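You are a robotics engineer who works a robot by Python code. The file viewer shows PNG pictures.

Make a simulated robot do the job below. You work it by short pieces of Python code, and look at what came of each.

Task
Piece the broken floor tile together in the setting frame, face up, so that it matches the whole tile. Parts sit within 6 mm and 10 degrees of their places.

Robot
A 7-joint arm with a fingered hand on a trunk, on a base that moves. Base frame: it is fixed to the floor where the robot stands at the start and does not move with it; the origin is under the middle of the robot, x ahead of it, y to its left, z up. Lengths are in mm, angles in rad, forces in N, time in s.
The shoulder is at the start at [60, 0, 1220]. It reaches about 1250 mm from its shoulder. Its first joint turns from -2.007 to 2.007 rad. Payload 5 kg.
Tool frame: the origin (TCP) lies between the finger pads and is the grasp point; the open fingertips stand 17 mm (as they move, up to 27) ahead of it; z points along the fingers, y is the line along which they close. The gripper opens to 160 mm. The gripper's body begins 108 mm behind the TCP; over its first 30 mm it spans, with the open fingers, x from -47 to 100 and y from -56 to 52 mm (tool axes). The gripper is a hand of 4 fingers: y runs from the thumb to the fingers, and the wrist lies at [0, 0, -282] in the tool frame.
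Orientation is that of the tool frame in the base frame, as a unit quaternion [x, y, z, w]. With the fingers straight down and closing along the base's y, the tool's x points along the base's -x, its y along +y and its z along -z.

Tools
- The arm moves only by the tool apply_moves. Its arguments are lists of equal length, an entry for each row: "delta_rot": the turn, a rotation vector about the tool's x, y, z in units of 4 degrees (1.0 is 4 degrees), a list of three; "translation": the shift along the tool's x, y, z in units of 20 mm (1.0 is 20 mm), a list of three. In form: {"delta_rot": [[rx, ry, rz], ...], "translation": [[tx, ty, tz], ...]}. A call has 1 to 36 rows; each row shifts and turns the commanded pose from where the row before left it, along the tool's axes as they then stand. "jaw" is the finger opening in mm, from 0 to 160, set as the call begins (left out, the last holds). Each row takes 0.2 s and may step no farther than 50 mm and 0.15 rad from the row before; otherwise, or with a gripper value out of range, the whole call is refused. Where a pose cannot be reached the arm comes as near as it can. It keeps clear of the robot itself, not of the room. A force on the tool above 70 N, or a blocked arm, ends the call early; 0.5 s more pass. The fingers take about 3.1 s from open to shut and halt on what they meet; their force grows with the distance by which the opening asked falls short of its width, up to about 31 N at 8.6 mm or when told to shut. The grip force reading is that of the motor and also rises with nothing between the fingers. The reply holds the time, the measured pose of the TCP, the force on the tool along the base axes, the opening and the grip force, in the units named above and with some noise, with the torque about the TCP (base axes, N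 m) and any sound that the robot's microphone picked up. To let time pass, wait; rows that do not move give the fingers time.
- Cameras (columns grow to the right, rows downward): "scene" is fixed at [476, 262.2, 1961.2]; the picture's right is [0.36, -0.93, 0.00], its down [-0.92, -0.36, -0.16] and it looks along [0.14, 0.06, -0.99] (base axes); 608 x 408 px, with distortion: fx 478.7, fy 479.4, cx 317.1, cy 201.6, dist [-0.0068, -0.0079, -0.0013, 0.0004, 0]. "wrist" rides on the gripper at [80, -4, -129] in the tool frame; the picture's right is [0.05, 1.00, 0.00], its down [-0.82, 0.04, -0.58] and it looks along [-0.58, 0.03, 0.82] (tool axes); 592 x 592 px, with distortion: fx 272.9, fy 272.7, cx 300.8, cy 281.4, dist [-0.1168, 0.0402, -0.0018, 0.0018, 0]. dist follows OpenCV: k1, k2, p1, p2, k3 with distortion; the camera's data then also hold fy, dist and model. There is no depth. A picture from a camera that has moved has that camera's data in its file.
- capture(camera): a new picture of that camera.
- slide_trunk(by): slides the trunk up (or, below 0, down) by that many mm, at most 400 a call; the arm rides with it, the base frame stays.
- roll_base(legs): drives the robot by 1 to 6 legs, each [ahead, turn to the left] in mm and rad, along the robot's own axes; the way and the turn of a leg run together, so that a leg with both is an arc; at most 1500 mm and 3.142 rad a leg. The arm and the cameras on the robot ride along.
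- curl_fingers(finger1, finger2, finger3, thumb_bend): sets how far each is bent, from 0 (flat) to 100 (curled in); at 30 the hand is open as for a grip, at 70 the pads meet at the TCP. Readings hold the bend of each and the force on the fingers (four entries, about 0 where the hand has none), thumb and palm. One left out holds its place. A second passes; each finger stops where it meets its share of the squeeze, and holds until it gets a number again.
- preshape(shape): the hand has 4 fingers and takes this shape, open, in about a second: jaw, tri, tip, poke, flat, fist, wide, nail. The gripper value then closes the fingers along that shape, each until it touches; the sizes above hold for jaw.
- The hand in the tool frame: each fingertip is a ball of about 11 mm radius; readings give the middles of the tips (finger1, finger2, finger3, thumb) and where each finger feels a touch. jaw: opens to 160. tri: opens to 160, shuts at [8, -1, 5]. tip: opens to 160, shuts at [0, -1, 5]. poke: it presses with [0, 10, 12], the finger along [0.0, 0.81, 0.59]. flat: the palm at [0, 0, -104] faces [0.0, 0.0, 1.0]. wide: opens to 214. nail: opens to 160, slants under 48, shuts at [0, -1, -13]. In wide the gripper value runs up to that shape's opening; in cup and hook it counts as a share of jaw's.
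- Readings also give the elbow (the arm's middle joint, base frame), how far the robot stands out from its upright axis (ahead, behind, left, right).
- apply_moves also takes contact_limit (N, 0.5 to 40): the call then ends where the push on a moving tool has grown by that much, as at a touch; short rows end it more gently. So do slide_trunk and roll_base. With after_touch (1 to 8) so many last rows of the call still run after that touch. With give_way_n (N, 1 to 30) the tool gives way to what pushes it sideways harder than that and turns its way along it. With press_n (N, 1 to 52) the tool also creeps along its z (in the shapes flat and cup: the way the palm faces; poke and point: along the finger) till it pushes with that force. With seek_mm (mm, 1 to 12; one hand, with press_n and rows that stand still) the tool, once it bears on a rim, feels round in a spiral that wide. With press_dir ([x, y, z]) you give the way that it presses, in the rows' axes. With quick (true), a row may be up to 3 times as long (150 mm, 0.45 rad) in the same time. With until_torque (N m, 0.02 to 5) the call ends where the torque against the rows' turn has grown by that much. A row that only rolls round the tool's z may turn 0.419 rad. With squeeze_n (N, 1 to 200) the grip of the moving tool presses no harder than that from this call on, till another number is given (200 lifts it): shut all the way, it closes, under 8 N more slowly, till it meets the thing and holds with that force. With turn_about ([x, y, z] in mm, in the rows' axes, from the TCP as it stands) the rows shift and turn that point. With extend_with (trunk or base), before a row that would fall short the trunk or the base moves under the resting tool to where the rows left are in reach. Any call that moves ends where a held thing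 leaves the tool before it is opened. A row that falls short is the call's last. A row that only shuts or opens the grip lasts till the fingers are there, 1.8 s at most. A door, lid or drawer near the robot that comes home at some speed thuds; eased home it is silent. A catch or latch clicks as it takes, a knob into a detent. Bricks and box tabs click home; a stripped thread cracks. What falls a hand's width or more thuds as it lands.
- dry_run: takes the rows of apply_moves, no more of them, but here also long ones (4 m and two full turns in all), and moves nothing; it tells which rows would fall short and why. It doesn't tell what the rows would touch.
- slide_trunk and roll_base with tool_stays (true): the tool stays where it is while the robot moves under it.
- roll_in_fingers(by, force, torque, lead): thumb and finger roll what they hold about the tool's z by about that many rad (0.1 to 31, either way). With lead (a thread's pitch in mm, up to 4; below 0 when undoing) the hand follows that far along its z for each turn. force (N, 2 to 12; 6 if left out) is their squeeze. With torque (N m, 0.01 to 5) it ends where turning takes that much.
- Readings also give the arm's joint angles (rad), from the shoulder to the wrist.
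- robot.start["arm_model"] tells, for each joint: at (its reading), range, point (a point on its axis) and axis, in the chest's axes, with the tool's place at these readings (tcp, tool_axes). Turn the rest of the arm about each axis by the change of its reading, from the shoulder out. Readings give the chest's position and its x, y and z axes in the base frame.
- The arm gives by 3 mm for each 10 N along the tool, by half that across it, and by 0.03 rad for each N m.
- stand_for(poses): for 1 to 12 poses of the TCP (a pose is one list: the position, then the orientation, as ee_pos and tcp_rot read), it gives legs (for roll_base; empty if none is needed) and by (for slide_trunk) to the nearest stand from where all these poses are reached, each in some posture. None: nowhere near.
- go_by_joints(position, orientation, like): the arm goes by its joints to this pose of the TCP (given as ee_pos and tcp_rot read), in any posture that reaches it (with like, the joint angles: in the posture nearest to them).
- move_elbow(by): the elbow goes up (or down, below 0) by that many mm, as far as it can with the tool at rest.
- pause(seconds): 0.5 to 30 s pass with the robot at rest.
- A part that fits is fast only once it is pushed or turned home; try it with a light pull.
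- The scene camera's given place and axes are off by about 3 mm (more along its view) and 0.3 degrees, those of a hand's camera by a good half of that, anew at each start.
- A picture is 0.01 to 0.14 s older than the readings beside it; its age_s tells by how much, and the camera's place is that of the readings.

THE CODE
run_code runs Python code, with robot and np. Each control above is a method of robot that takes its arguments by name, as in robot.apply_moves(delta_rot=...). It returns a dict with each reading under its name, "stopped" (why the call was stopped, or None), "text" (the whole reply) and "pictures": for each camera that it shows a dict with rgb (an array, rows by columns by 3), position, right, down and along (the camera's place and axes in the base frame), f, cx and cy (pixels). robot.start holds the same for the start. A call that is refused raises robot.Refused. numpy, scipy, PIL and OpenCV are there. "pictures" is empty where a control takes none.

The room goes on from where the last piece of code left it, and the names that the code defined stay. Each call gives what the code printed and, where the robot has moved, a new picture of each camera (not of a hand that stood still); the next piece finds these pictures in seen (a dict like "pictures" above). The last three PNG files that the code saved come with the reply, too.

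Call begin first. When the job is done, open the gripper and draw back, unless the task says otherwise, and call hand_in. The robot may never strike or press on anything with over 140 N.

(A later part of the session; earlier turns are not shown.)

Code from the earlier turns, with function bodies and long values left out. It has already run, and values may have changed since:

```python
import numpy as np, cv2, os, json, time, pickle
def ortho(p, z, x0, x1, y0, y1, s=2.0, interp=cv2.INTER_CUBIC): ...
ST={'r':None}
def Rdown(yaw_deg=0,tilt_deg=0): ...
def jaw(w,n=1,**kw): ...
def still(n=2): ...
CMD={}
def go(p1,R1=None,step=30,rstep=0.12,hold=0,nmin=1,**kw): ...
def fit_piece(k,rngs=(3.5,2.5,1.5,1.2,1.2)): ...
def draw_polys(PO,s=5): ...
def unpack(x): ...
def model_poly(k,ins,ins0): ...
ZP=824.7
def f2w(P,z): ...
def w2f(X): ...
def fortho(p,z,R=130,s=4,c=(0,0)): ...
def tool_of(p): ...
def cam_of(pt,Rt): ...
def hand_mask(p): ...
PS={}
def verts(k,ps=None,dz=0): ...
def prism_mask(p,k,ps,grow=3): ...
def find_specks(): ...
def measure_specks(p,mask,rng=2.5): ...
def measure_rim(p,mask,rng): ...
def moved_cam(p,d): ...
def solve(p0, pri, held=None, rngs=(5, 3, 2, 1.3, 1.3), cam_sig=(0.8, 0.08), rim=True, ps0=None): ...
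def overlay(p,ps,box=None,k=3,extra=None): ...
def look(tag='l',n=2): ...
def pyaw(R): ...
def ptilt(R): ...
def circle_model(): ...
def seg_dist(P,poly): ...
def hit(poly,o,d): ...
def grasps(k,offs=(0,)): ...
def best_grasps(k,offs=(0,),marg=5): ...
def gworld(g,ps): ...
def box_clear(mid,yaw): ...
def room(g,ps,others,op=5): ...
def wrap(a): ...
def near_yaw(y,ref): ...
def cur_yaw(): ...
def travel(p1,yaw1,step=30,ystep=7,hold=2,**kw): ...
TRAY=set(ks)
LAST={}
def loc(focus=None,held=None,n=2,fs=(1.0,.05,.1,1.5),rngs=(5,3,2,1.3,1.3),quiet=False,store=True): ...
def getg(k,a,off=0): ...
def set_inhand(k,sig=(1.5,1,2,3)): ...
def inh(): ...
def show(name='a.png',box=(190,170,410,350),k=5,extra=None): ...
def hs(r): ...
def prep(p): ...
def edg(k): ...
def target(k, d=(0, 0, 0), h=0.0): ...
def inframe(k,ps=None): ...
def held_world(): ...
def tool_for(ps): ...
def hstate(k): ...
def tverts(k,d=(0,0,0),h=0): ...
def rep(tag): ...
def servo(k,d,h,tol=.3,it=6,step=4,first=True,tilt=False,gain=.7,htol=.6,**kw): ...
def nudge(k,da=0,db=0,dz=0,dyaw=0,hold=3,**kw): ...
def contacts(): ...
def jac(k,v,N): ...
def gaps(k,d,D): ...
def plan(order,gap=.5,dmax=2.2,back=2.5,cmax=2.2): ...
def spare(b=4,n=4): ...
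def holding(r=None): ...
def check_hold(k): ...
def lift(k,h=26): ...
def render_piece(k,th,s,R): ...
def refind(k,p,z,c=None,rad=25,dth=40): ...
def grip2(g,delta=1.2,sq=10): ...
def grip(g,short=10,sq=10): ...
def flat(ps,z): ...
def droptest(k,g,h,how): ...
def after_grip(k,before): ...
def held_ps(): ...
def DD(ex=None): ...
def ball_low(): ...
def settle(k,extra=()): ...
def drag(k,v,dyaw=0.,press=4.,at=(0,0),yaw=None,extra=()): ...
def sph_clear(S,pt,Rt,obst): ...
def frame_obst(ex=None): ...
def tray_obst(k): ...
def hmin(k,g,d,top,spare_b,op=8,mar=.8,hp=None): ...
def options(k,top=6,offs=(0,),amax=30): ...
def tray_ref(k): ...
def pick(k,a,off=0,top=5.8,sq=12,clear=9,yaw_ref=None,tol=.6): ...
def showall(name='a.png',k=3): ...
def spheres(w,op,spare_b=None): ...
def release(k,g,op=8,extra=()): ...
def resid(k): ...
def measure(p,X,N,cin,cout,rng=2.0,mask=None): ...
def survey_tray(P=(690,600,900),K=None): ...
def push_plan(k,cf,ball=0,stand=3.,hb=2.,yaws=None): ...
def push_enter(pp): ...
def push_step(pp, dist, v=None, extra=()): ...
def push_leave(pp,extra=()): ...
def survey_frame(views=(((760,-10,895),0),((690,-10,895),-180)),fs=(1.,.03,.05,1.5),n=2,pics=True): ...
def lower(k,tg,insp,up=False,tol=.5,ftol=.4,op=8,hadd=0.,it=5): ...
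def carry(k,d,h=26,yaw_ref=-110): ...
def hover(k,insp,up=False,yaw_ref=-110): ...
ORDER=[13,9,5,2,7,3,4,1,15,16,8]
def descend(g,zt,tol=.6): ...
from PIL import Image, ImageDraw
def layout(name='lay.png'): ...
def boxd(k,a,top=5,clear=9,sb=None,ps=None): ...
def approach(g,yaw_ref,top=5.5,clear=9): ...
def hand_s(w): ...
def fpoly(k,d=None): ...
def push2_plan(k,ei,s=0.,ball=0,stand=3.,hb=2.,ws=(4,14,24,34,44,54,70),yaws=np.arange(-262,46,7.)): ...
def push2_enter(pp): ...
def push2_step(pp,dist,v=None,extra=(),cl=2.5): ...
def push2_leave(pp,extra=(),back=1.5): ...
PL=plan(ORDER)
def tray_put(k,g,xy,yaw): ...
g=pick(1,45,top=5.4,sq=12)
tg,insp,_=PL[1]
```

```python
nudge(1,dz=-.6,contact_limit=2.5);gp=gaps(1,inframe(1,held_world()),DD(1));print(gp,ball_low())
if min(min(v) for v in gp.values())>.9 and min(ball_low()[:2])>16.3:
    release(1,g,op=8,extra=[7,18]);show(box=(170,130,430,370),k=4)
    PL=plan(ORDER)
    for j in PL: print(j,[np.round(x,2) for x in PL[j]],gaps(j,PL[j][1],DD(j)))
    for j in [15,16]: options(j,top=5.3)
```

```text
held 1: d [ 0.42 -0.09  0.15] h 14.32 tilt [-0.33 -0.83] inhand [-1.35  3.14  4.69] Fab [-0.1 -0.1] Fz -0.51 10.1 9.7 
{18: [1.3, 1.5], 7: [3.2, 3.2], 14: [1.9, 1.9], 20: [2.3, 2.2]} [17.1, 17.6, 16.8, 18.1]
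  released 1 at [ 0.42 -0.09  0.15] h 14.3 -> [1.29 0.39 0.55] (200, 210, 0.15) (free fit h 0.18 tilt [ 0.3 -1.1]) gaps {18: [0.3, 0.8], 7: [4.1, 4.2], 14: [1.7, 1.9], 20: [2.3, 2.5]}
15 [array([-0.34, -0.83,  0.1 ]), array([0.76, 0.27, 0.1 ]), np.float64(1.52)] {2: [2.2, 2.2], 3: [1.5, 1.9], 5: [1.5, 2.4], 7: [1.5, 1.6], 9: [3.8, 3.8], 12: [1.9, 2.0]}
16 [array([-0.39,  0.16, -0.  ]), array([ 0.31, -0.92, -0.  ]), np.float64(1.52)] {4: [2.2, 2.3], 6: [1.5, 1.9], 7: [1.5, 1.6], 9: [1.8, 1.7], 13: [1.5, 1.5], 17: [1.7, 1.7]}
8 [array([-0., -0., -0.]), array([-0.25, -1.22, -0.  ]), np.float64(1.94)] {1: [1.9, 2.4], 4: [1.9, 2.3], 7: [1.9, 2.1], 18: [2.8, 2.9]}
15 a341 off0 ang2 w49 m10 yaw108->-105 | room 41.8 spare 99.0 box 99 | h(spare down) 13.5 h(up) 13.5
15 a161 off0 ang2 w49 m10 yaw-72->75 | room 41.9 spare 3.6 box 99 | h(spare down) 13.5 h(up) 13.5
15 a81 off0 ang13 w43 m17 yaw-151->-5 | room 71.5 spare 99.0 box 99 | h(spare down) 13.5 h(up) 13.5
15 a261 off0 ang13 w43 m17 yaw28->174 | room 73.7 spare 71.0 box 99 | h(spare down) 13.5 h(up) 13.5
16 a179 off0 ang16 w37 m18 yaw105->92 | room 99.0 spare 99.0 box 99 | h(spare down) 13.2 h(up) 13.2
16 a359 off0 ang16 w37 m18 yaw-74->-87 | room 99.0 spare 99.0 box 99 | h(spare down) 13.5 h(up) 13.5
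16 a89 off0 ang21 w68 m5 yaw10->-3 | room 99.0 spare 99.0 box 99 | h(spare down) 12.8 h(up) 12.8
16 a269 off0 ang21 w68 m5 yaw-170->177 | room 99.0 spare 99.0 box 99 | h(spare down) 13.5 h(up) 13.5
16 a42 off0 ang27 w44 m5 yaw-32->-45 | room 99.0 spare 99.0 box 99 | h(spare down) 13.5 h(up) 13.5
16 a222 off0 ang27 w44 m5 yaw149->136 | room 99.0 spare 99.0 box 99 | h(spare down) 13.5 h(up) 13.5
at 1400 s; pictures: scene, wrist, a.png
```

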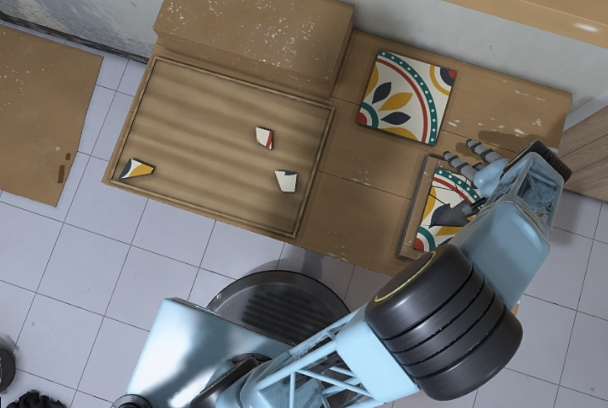

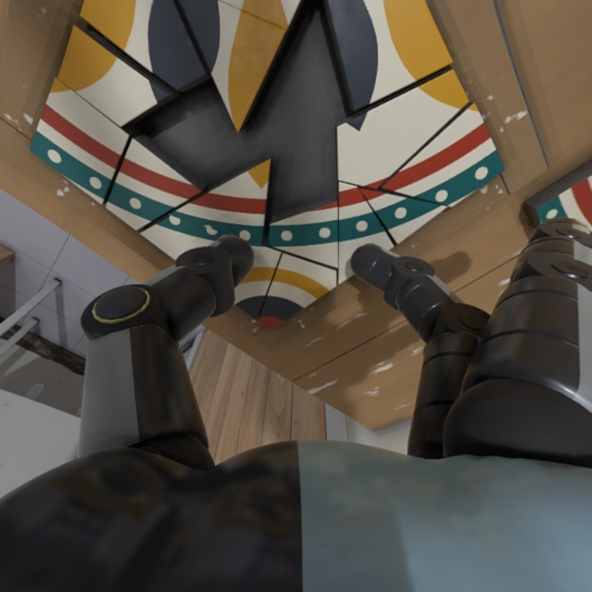

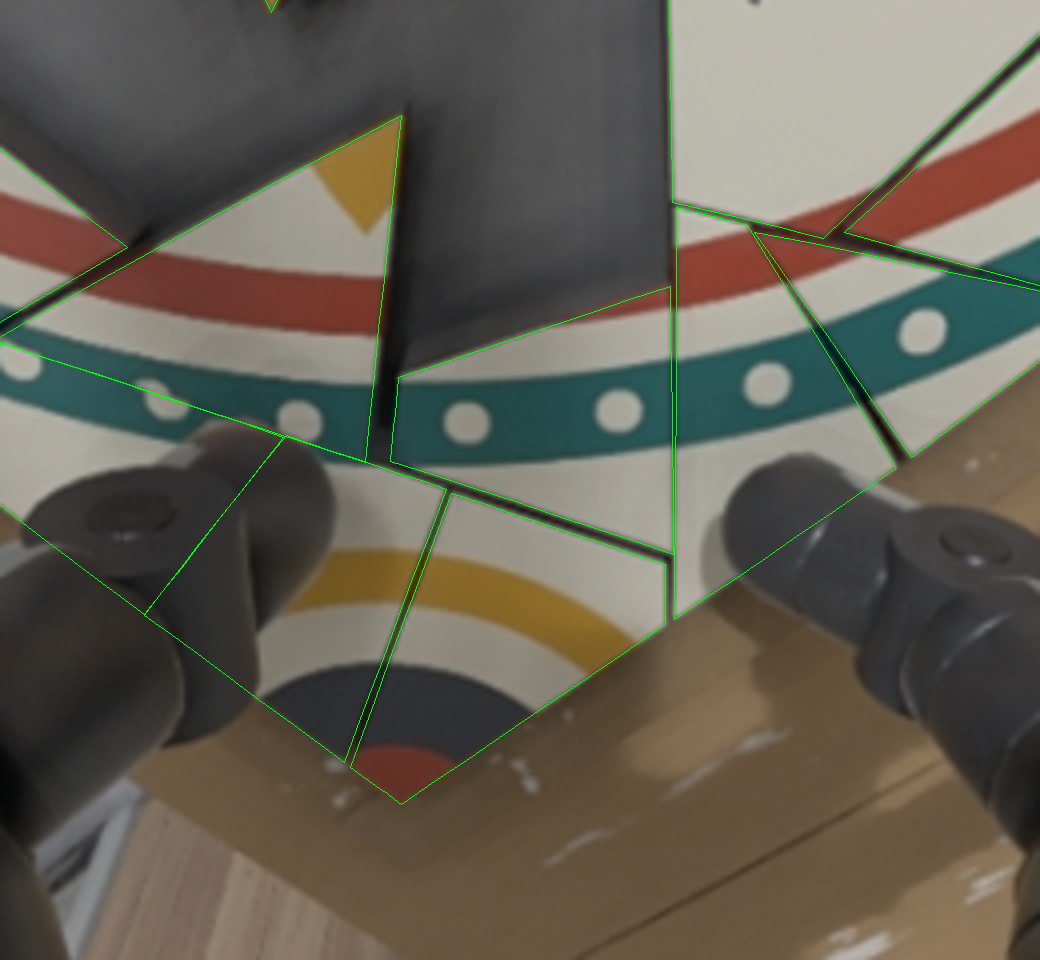

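```python
survey_tray(P=(610,740,905))
p=LAST['p'];im=ortho(p,815,470,650,690,870,4.)
im=Image.fromarray(np.ascontiguousarray(im).astype('uint8'));print(im.size)
im.save('a.png')
for a in (359,179):
    g_=getg(16,a);mid,yw,*_=gworld(g_,PS[16]);R=Rdown(yw);w=g_['w']+9
    print(a,mid.round(1),round(yw),'finger',(mid+R.apply([0,w/2+11,0])).round(0),'thumb',(mid+R.apply([0,-w/2-13,0])).round(0),'spare',[(mid+R.apply([x,95,0])).round(0) for x in(30,-30)])
print(verts(16).round(0))
```

```text
{16: ([-0.1, -0.1], (227, 230))}
(720, 720)
359 [555.1 775.9 824.7] -74 finger [588. 785. 825.] thumb [521. 766. 825.] spare [array([638., 831., 825.]), array([655., 774., 825.])]
179 [554.8 775.8 824.7] 105 finger [522. 767. 825.] thumb [589. 785. 825.] spare [array([471., 722., 825.]), array([455., 780., 825.])]
[[515. 808. 825.]
 [558. 739. 825.]
 [572. 738. 825.]
 [572. 802. 825.]]
at 1410 s; pictures: scene, wrist, a.png
```

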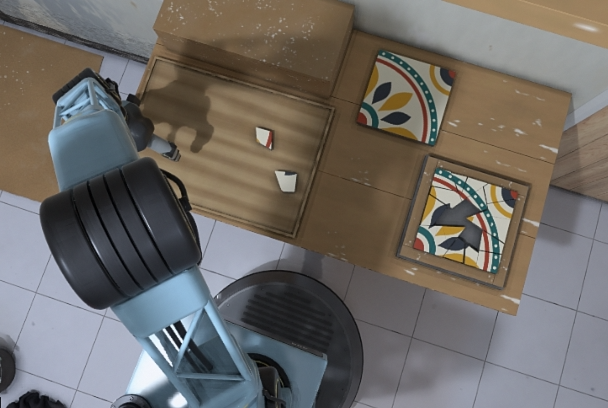

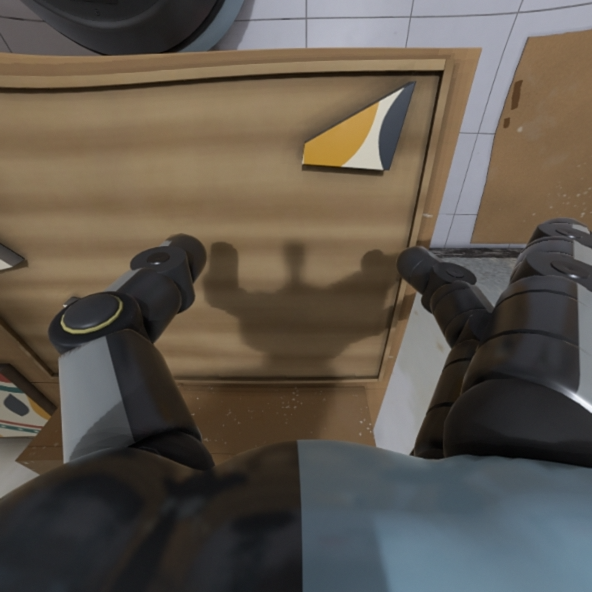

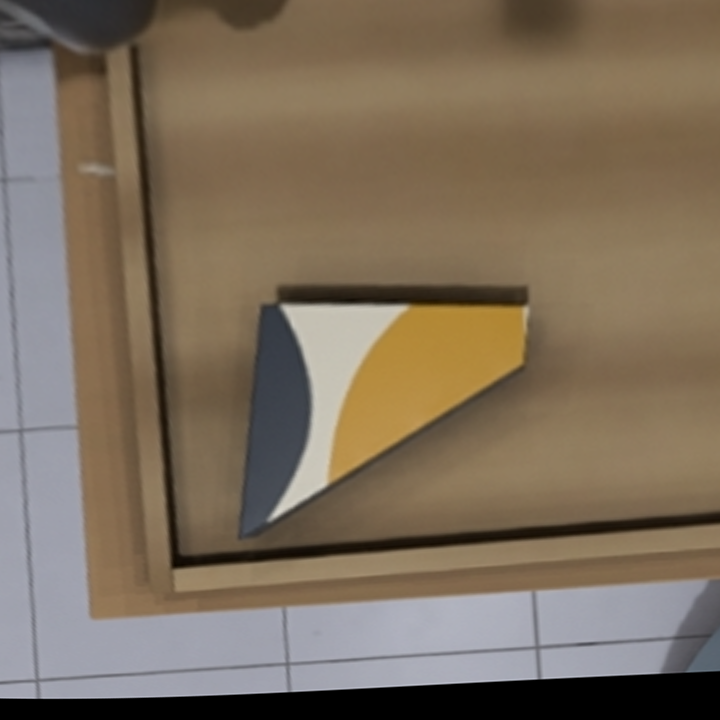

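```python
print(tray_ref(16))
k=16;g=pick(16,179,top=5.2,sq=12,clear=7)
show(box=(170,130,430,370),k=4);print(ball_low(),hs(ST['r']),ST['r']['joint angles'])
```

```text
-47.1524215428819
  loc tool [554.51 775.32 846.66] err [ 0.22 -0.65 -0.24] [0.05 0.03 0.07] sd [0.63 0.64 0.39] {16: (223, 230, 0.11)}
  at grip: err(tool) [-0.49 -0.06 -0.27] it 1 [0.7, -0.3, 0.8]
  grip open 32.6 gf 11.5 bend [23.0, 63.0, 27.0, 62.0] ff [0.0, 9.9, 0.0, 0.0, 9.5, 0.0] tips [[29.6, 99.1, 2.8], [0.5, 25.4, 5.5], [-29.6, 95.2, 4.4], [-0.3, -27.9, 3.4]]
  on tray: bias 0.23 shift [0.63 0.29 0.  ] turn -0.24 tilt [-0.28  0.6 ] inhand [-3.1   1.88  5.22] (177, 230, 0.08)
  lifted: z 851.2 tilt [0.04 0.77] inhand [-3.09  1.8   5.21] -> [-3.2   1.89  5.26] F [-0.06, -0.18, -0.4] (167, 230, 0.08) [0.0, 9.8, 0.0, 0.0, 9.4, 0.0] [23.0, 63.0, 27.0, 62.0]
[15.1, 16.0, 18.8, 17.8] open 32.7 gf 12.1 bend [23.0, 63.0, 27.0, 62.0] ff [0.0, 9.8, 0.0, 0.0, 9.4, 0.0] tips [[29.6, 99.1, 2.8], [0.5, 25.4, 5.5], [-30.3, 94.3, 3.9], [-0.3, -27.9, 3.4]] [-0.307, 0.681, 0.782, 2.026, -0.724, 0.731, -1.838]
at 1426 s; pictures: scene, wrist, a.png
```

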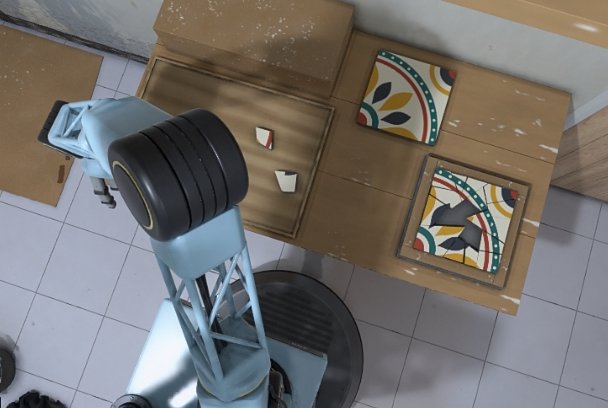

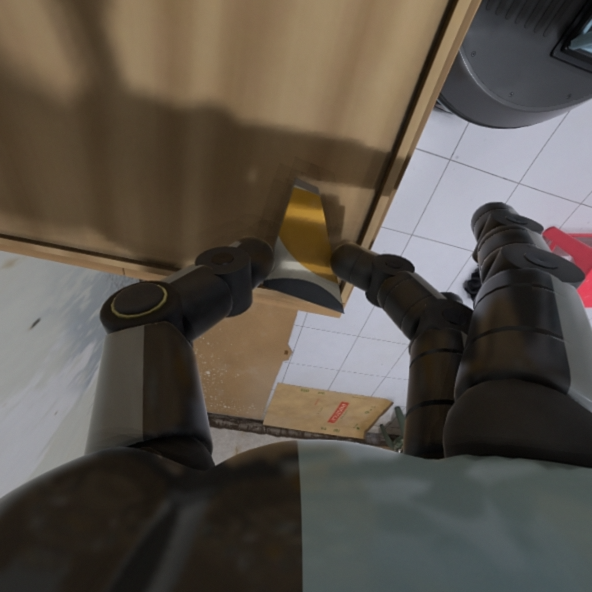

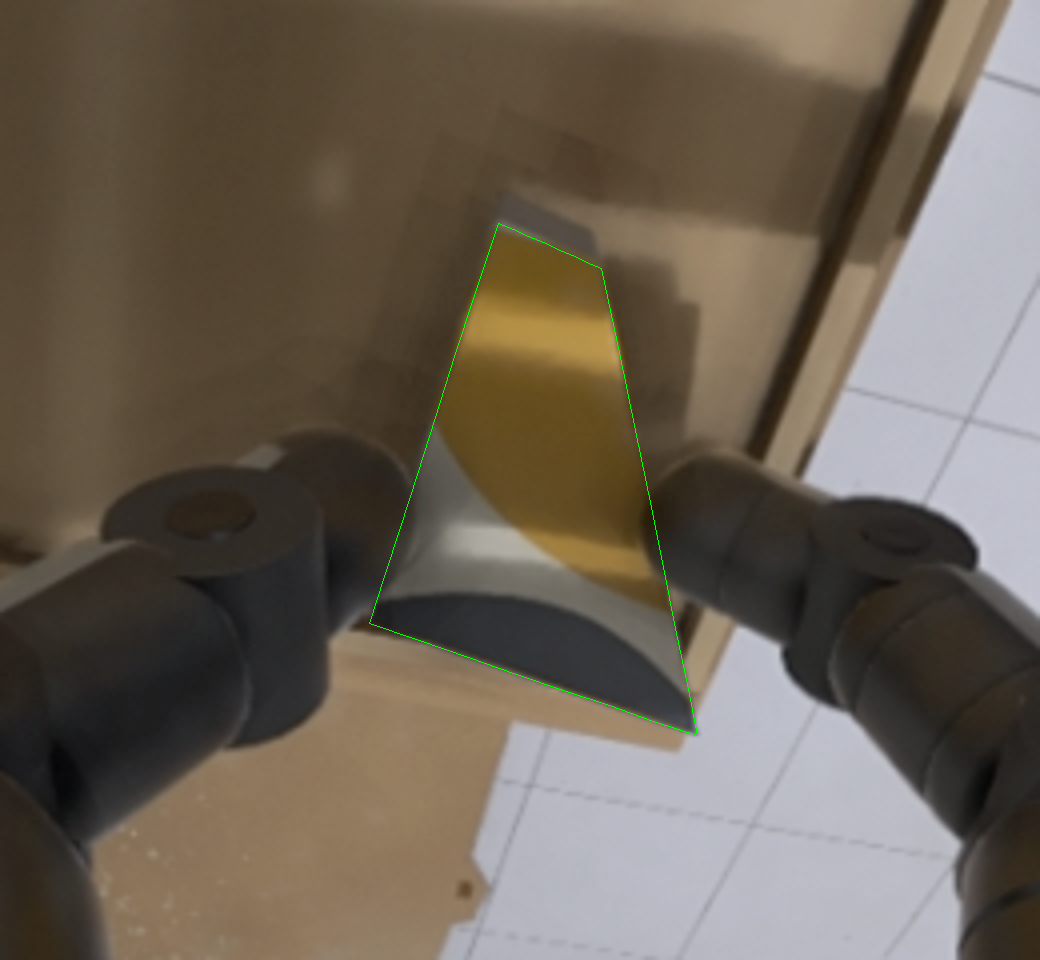

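```python
tray_put(16,g,(680,680),100)
options(16,top=5.3)
k=16;g=pick(16,359,top=5.6,sq=12)
show(box=(170,130,430,370),k=4);print(ball_low(),hs(ST['r']))
```

```text
inhand t [-3.1   1.82  5.01] yaw -91.24 | world z 852.66 tilt [0.   0.98]
inhand t [-2.91  1.76  4.74] yaw -91.23 | world z 830.95 tilt [0.03 1.  ]
inhand t [-2.91  1.74  4.73] yaw -91.26 | world z 826.71 tilt [0.12 0.98] [0.1, -0.4, -0.8] None
  loc tool [680.15 679.79 848.88] err [-0.61  0.38 -0.56] [-0.08 -0.28 -0.27] sd [0.74 0.74 0.38] {16: (230, 230, 0.13)}
[677.91534046 682.63631994 824.6992314 ] [678.45783933 682.22224742 826.30394824]
16 a179 off0 ang16 w37 m18 yaw100->92 | room 99.0 spare 99.0 box 99 | h(spare down) 13.2 h(up) 13.2
16 a359 off0 ang16 w37 m18 yaw-79->-87 | room 99.0 spare 99.0 box 71 | h(spare down) 13.5 h(up) 13.5
16 a89 off0 ang21 w68 m5 yaw5->-3 | room 88.2 spare 99.0 box 99 | h(spare down) 12.8 h(up) 12.8
16 a269 off0 ang21 w68 m5 yaw-175->177 | room 87.2 spare 28.1 box 99 | h(spare down) 13.5 h(up) 13.5
16 a42 off0 ang27 w44 m5 yaw-37->-45 | room 99.0 spare 99.0 box 94 | h(spare down) 13.5 h(up) 13.5
16 a222 off0 ang27 w44 m5 yaw144->136 | room 99.0 spare 93.9 box 99 | h(spare down) 13.5 h(up) 13.5
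  loc tool [681.24 678.55 848.18] err [-0.27 -1.02  0.88] [-0.06 -0.43 -0.1 ] sd [0.41 0.53 0.4 ] {16: (169, 230, 0.12)}
  at grip: err(tool) [-0.59  0.66 -0.34] it 2 [-0.3, 0.3, 0.3]
  grip open 29.3 gf 8.6 bend [27.0, 63.0, 27.0, 63.0] ff [0.1, 7.7, 0.2, 0.0, 7.7, 0.1] tips [[30.3, 95.2, 4.1], [0.4, 25.1, 5.7], [-30.0, 94.3, 3.7], [0.8, -27.7, 3.9]]
  on tray: bias 0.18 shift [ 0.31  0.24 -0.  ] turn 0.08 tilt [-0.12 -0.37] inhand [ 4.08 -2.4   6.  ] (127, 230, 0.12)
  lifted: z 850.5 tilt [-0.35 -0.68] inhand [ 4.16 -2.43  5.95] -> [ 4.24 -2.43  5.94] F [0.04, 0.34, -0.43] (130, 230, 0.1) [0.0, 9.4, 0.0, 0.0, 9.0, 0.0] [27.0, 63.0, 27.0, 63.0]
[14.7, 15.6, 15.8, 15.9] open 29.5 gf 10.5 bend [27.0, 63.0, 27.0, 63.0] ff [0.0, 9.4, 0.0, 0.0, 9.0, 0.0] tips [[29.6, 94.4, 5.3], [0.4, 25.1, 5.7], [-30.2, 94.7, 5.1], [0.8, -27.7, 3.9]]
at 1459 s; pictures: scene, wrist, a.png
```

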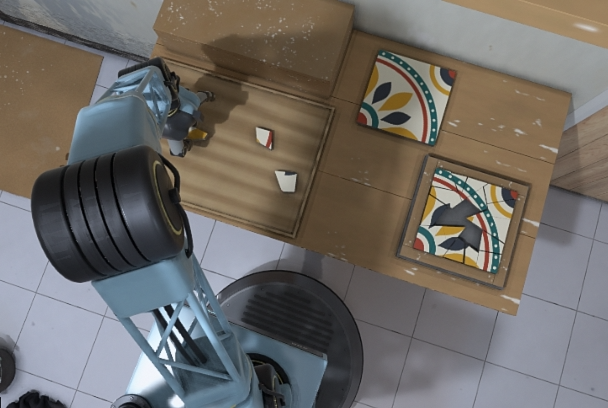

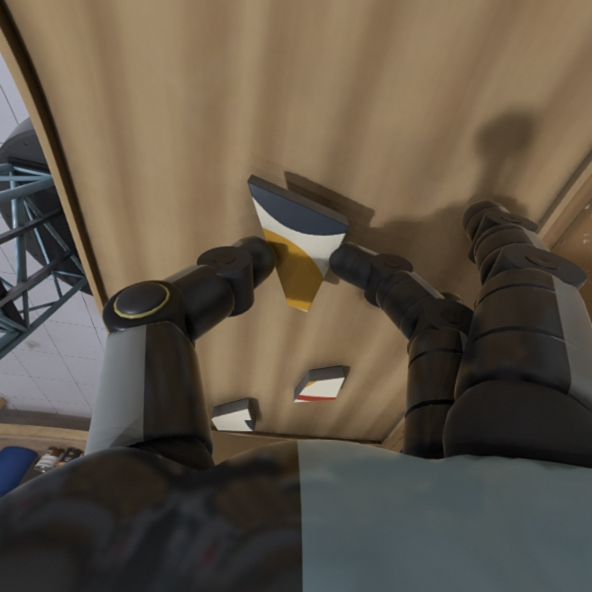

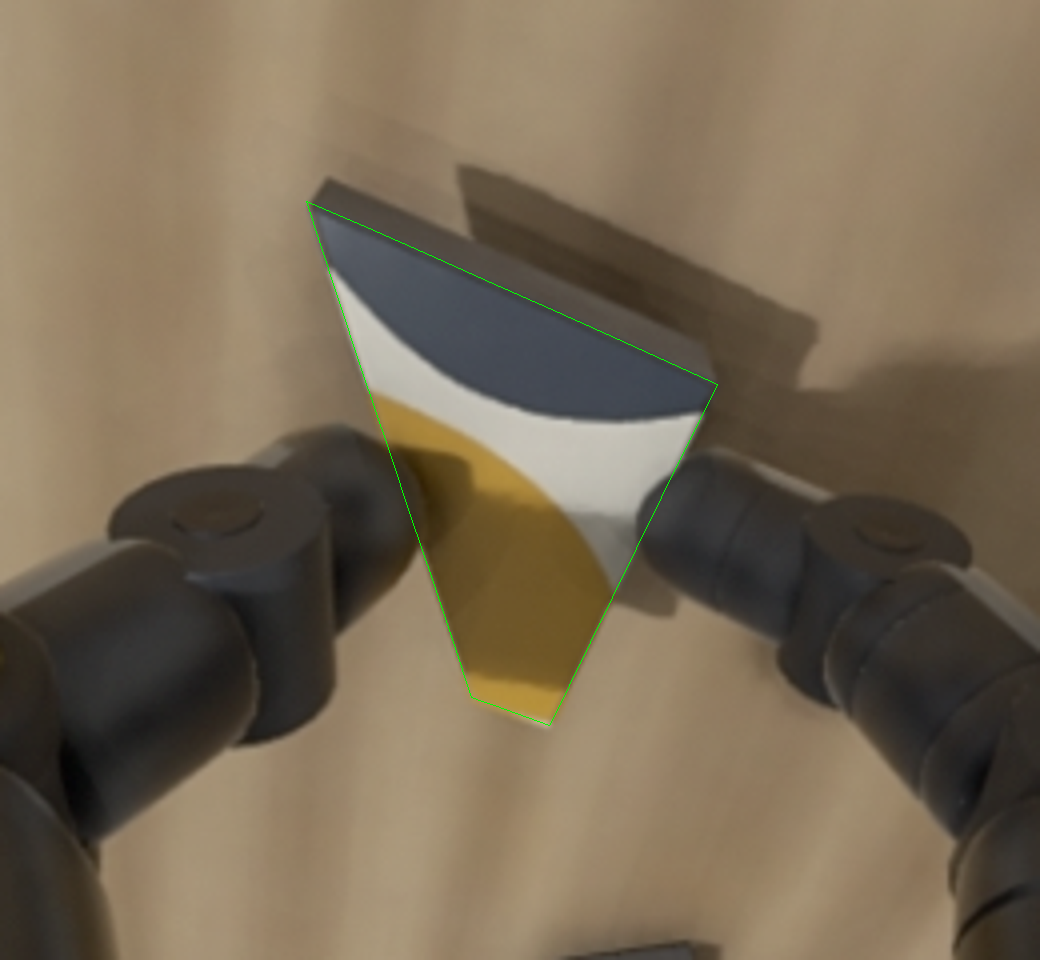

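```python
z0=held_ps()[0].copy()
for i in range(3):
    still(4);loc(held=k,quiet=True);print(inh(),ST['r']['opening'],ST['r']['finger forces'])
assert abs(held_ps()[0][2]-z0[2])<.4
tg,insp,_=PL[16]
hover(16,insp,yaw_ref=-87)
show(box=(170,130,430,370),k=4)
```

```text
inhand t [ 4.42 -2.44  5.64] yaw 89.62 | world z 850.68 tilt [-0.22 -0.84] 29.5 [0.1, 9.5, 0.0, 0.0, 9.0, 0.1]
inhand t [ 4.43 -2.46  5.65] yaw 89.69 | world z 850.68 tilt [-0.06 -1.  ] 29.5 [0.0, 9.5, 0.0, 0.1, 8.9, 0.0]
inhand t [ 4.44 -2.46  5.66] yaw 89.75 | world z 850.68 tilt [ 0.07 -1.07] 29.5 [0.0, 9.5, 0.0, 0.0, 8.9, 0.0]
   held 16: d [-1.08 -0.9   0.28] h 36.54 tilt [-1.5   0.26] inhand [ 4.22 -2.67  6.12] [0.548, 0.487, 0.009, 2.023, -0.01, 0.628, -0.567]
   held 16: d [ 0.5  -0.63  0.12] h 24.78 tilt [-0.95  0.03] inhand [ 4.34 -2.53  5.99] F [-0.45, 0.09, -0.77] 
   held 16: d [-0.17 -2.32  0.08] h 19.56 tilt [ 0.03 -0.01] inhand [ 4.34 -2.53  5.99] F [0.22, 0.03, -0.45]
at 1477 s; pictures: scene, wrist, a.png
```

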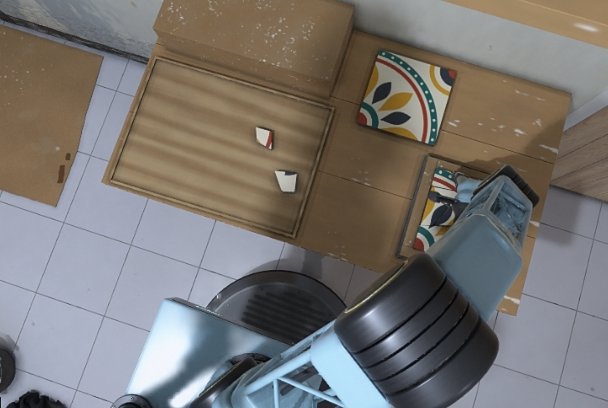

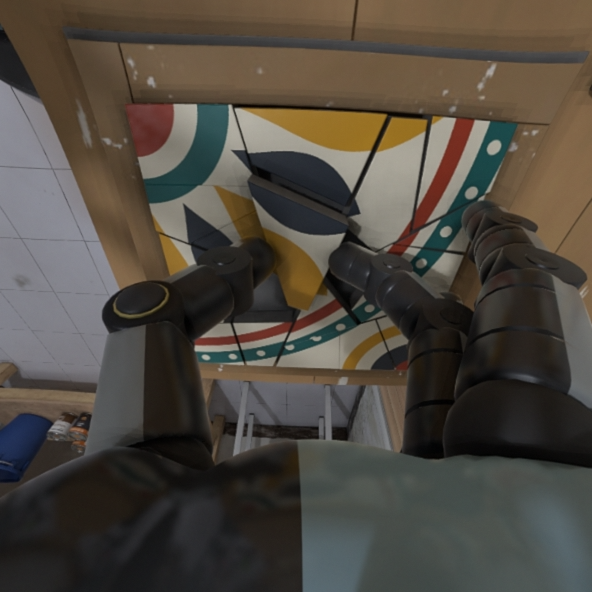

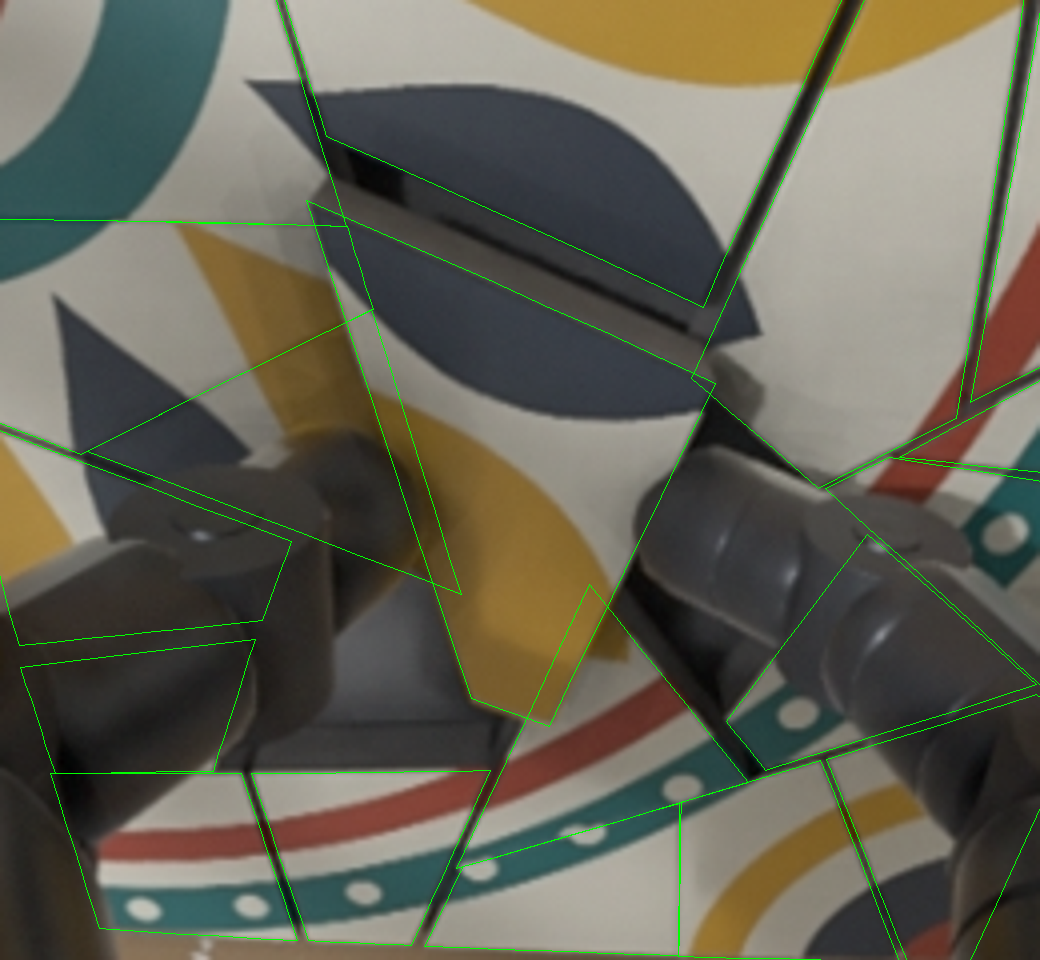

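```python
lower(16,np.array([.2,-.7,0]),insp,hadd=.4,tol=.4,ftol=.45)
show(box=(170,130,430,370),k=4)
```

```text
held 16: d [-0.42 -1.5   0.09] h 18.77 tilt [0.09 0.16] inhand [ 4.31 -2.51  6.02] F [-0.21, 0.15, -0.86] 
   held 16: d [ 0.83 -1.41  0.13] h 17.77 tilt [0.09 0.24] inhand [ 4.29 -2.52  6.07] F [0.15, -0.03, -0.74] 
   held 16: d [ 0.59 -0.5   0.11] h 18.56 tilt [0.08 0.15] inhand [ 4.32 -2.51  6.01] F [0.05, 0.24, -0.6] 
   held 16: d [ 1.01 -1.54  0.06] h 18.16 tilt [ 0.1  -0.02] inhand [ 4.36 -2.51  5.94] F [0.02, 0.06, -0.57] 
   held 16: d [ 0.78 -0.63  0.09] h 18.79 tilt [0.13 0.1 ] inhand [ 4.32 -2.51  6.03] F [0.3, 0.28, -0.84] 
   held 16: d [ 0.78 -0.7   0.13] h 18.50 tilt [0.08 0.18] inhand [ 4.3  -2.51  6.06] F [-0.1, -0.2, -0.61] 
  lowering to h 12.65 12.65 gaps {4: [1.8, 1.9], 6: [1.2, 1.5], 7: [1.1, 1.1], 9: [2.4, 2.2], 13: [2.0, 2.0], 17: [2.1, 2.2]}
   held 16: d [ 0.04 -0.48  0.03] h 12.94 tilt [0.14 0.02] inhand [ 4.4  -2.5   5.86] F [-0.28, -0.04, -0.84] 
  ready: gaps {4: [2.6, 2.7], 6: [1.2, 1.6], 7: [1.9, 1.9], 9: [1.7, 1.6], 13: [1.4, 1.4], 17: [1.5, 1.6]} low [17.3, 17.7, 17.3, 17.4]
at 1484 s; pictures: scene, wrist, a.png
```

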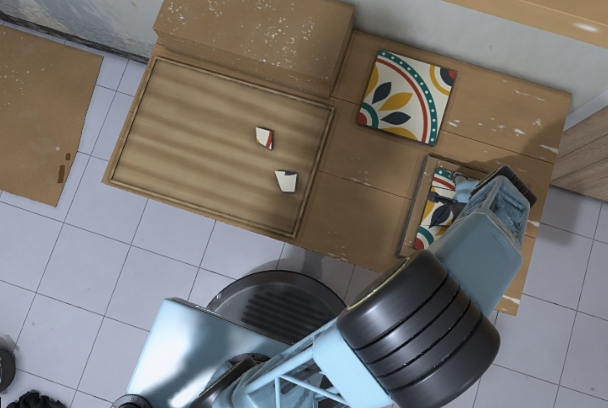

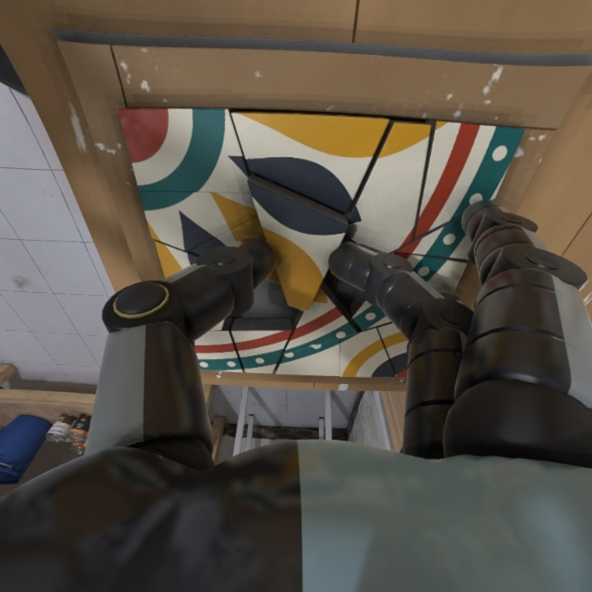

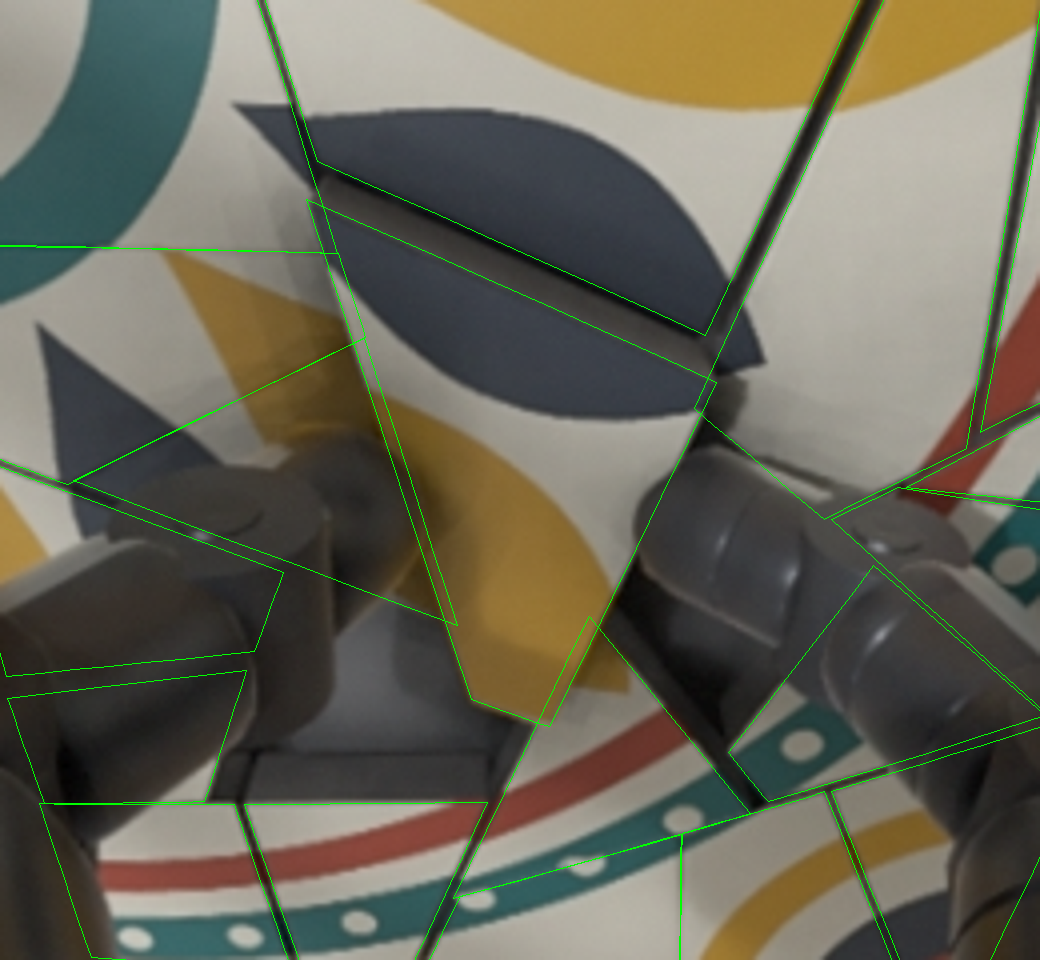

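```python
release(16,g,op=8,extra=[6,7,9]);show(box=(170,130,430,370),k=4)
PL=plan(ORDER)
for j in PL: print(j,[np.round(x,2) for x in PL[j]],gaps(j,PL[j][1],DD(j)))
for j in [6,7,9]: print(j,inframe(j).round(2))
```

```text
released 16 at [ 0.04 -0.48  0.03] h 12.9 -> [0.31 0.61 0.23] (191, 230, 0.07) (free fit h 0.02 tilt [ 0.2 -0. ]) gaps {4: [2.7, 2.8], 6: [0.5, 0.4], 7: [1.8, 1.8], 9: [2.4, 2.1], 13: [1.8, 1.8], 17: [1.9, 2.0]}
15 [array([-0.  , -0.  ,  0.55]), array([0.51, 0.15, 0.55]), np.float64(1.57)] {2: [2.0, 1.9], 3: [1.6, 1.6], 5: [1.6, 2.1], 7: [1.8, 1.6], 9: [4.0, 3.7], 12: [1.6, 1.6], 16: [1.6, 1.7]}
8 [array([-0., -0., -0.]), array([ 0.12, -1.13, -0.  ]), np.float64(1.64)] {1: [1.6, 2.1], 4: [1.6, 2.0], 7: [2.4, 2.5], 18: [2.5, 2.6], 16: [1.8, 1.6]}
6 [-0.48 -0.13  0.12]
7 [-0.05 -2.53  0.15]
9 [-1.31  3.54 -0.07]
at 1487 s; pictures: scene, wrist, a.png
```

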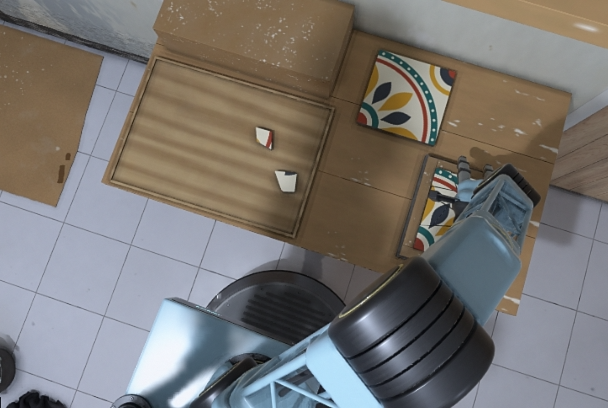

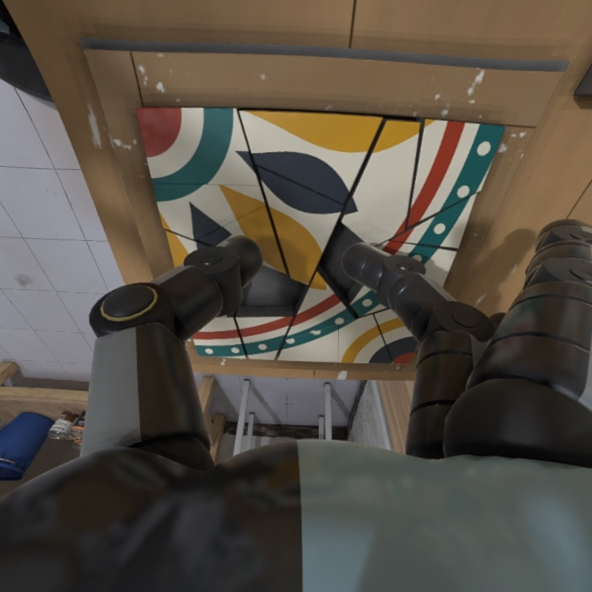

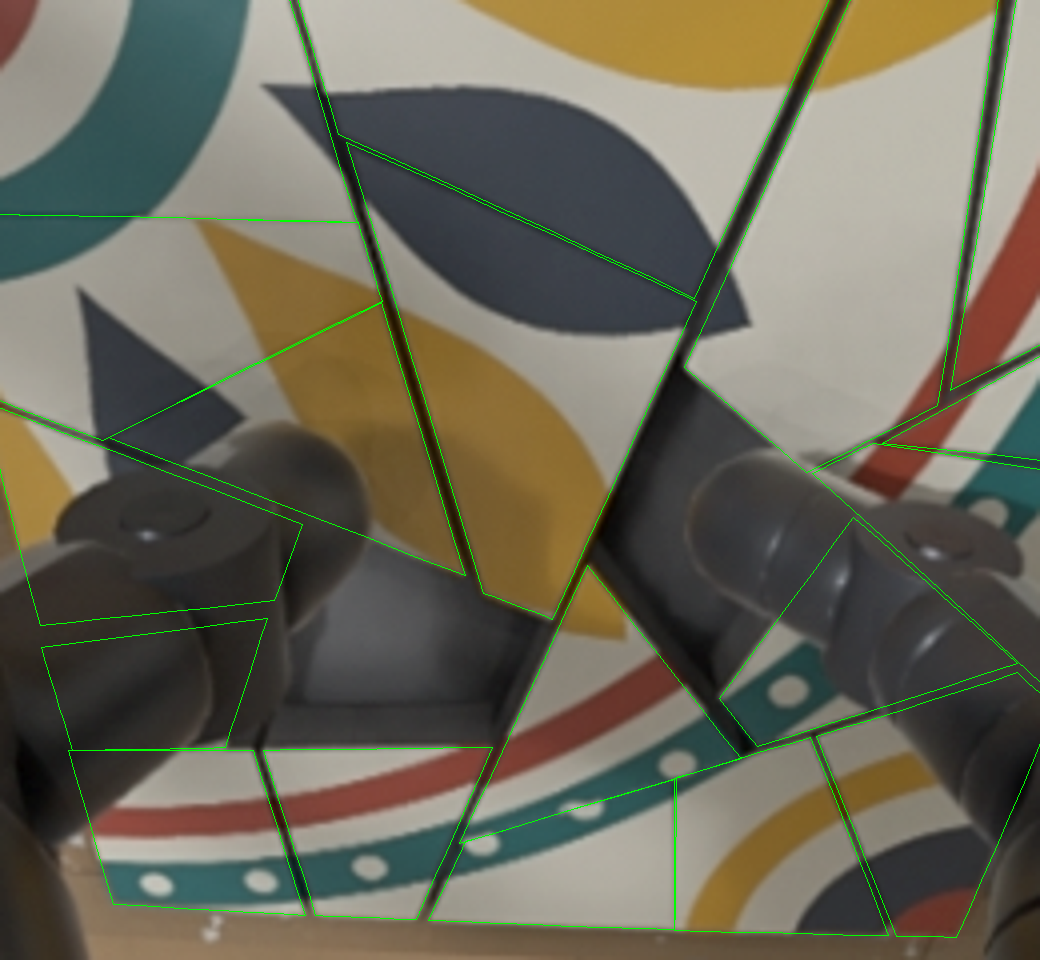

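```python
k=15;g=pick(15,341,top=5.6,sq=12)
show(box=(170,130,430,370),k=4);print(ball_low(),hs(ST['r']))
z0=held_ps()[0].copy()
for i in range(2):
    still(4);loc(held=k,quiet=True);print(inh(),ST['r']['opening'],ST['r']['finger forces'])
```

```text
loc tool [659.14 420.96 848.51] err [ 0.78 -0.61  1.21] [-0.16  0.31 -0.26] sd [0.63 0.63 0.36] {15: (145, 158, 0.08)}
  at grip: err(tool) [-0.45  0.84 -0.13] it 2 [0.1, 0.3, 0.0]
  grip open 43.9 gf 12.2 bend [26.0, 60.0, 25.0, 59.0] ff [0.1, 10.1, 0.0, 0.1, 9.6, 0.1] tips [[29.9, 95.1, 4.2], [0.1, 31.1, 5.4], [-30.1, 96.9, 4.4], [-0.1, -34.8, 3.7]]
  on tray: bias 0.89 shift [-1.    0.78 -0.  ] turn 0.10 tilt [1.09 0.01] inhand [-0.55 -3.17  6.07] (110, 158, 0.07)
  lifted: z 849.7 tilt [1.74 0.21] inhand [-0.56 -3.17  6.12] -> [-0.51 -3.17  6.12] F [-0.58, 0.2, -0.47] (118, 158, 0.07) [0.1, 10.1, 0.1, 0.0, 9.5, 0.1] [27.0, 60.0, 26.0, 59.0]
[14.3, 15.3, 15.2, 15.4] open 43.8 gf 12.1 bend [27.0, 60.0, 26.0, 59.0] ff [0.1, 10.1, 0.1, 0.0, 9.5, 0.1] tips [[29.8, 94.8, 5.3], [0.1, 31.1, 5.4], [-29.8, 96.0, 5.1], [-0.1, -34.8, 3.7]]
inhand t [-0.08 -3.18  5.4 ] yaw 70.56 | world z 850.25 tilt [1.85 0.18] 43.8 [0.1, 10.1, 0.0, 0.0, 9.5, 0.1]
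inhand t [-0.09 -3.18  5.42] yaw 70.55 | world z 850.24 tilt [1.86 0.19] 43.8 [0.0, 10.1, 0.0, 0.0, 9.5, 0.1]
at 1509 s; pictures: scene, wrist, a.png
```

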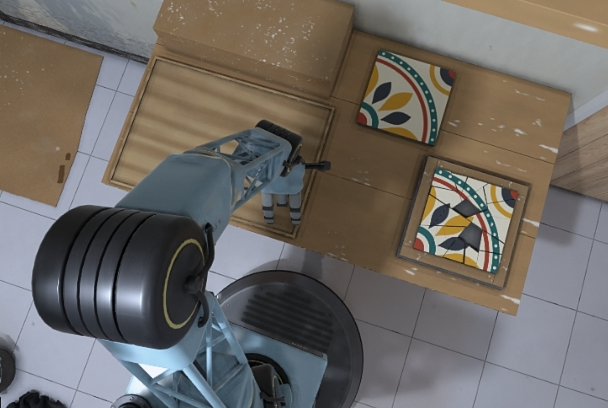

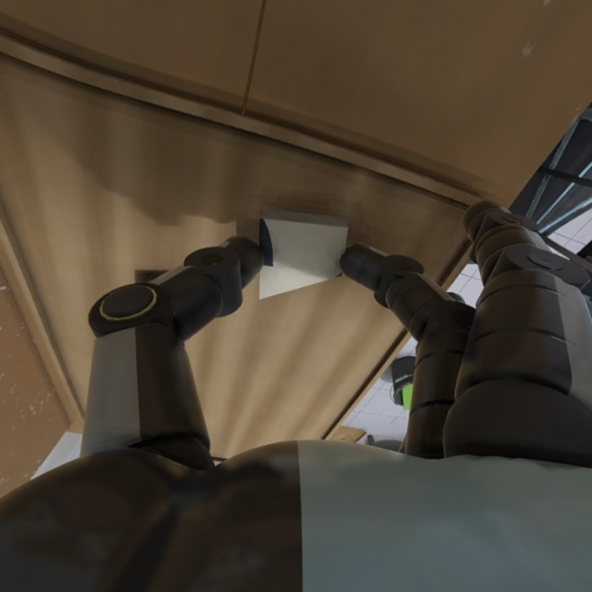

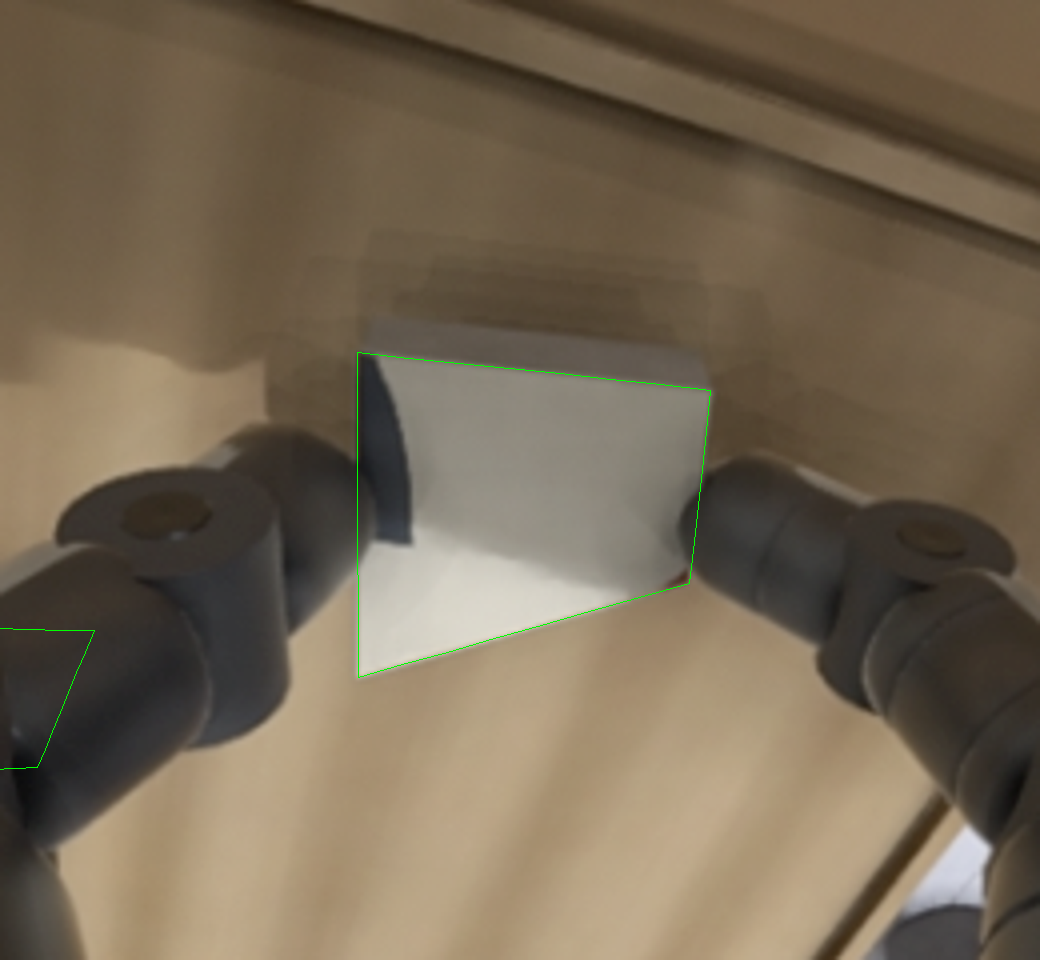

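```python
tg,insp,_=PL[15]
hover(15,insp,yaw_ref=-105)
servo(k,insp,18.,tol=.35,first=False,htol=1.,it=6);check_hold(k);print(gaps(k,inframe(k,held_world()),DD(k)))
show(box=(170,130,430,370),k=4)
```

```text
held 15: d [ 1.74 -1.14  0.15] h 33.46 tilt [-1.1   0.83] inhand [-0.51 -3.31  6.22] [0.813, 0.524, 0.218, 1.984, -0.18, 0.653, -0.195]
   held 15: d [-0.1  -0.7   0.58] h 26.85 tilt [-0.78  0.89] inhand [-0.54 -3.32  6.26] F [0.13, -0.18, -0.48] 
   held 15: d [1.57 0.43 0.39] h 20.40 tilt [0.48 0.13] inhand [-0.54 -3.3   6.17] F [-0.17, -0.01, -0.45] 
   held 15: d [0.64 0.02 0.3 ] h 18.05 tilt [ 0.68 -0.04] inhand [-0.53 -3.29  6.12] F [0.04, -0.33, -0.84] 
{2: [2.2, 2.1], 3: [1.3, 1.6], 5: [1.6, 2.3], 7: [1.5, 1.5], 9: [4.0, 3.8], 12: [1.6, 1.6], 16: [1.8, 1.8]}
at 1530 s; pictures: scene, wrist, a.png
```

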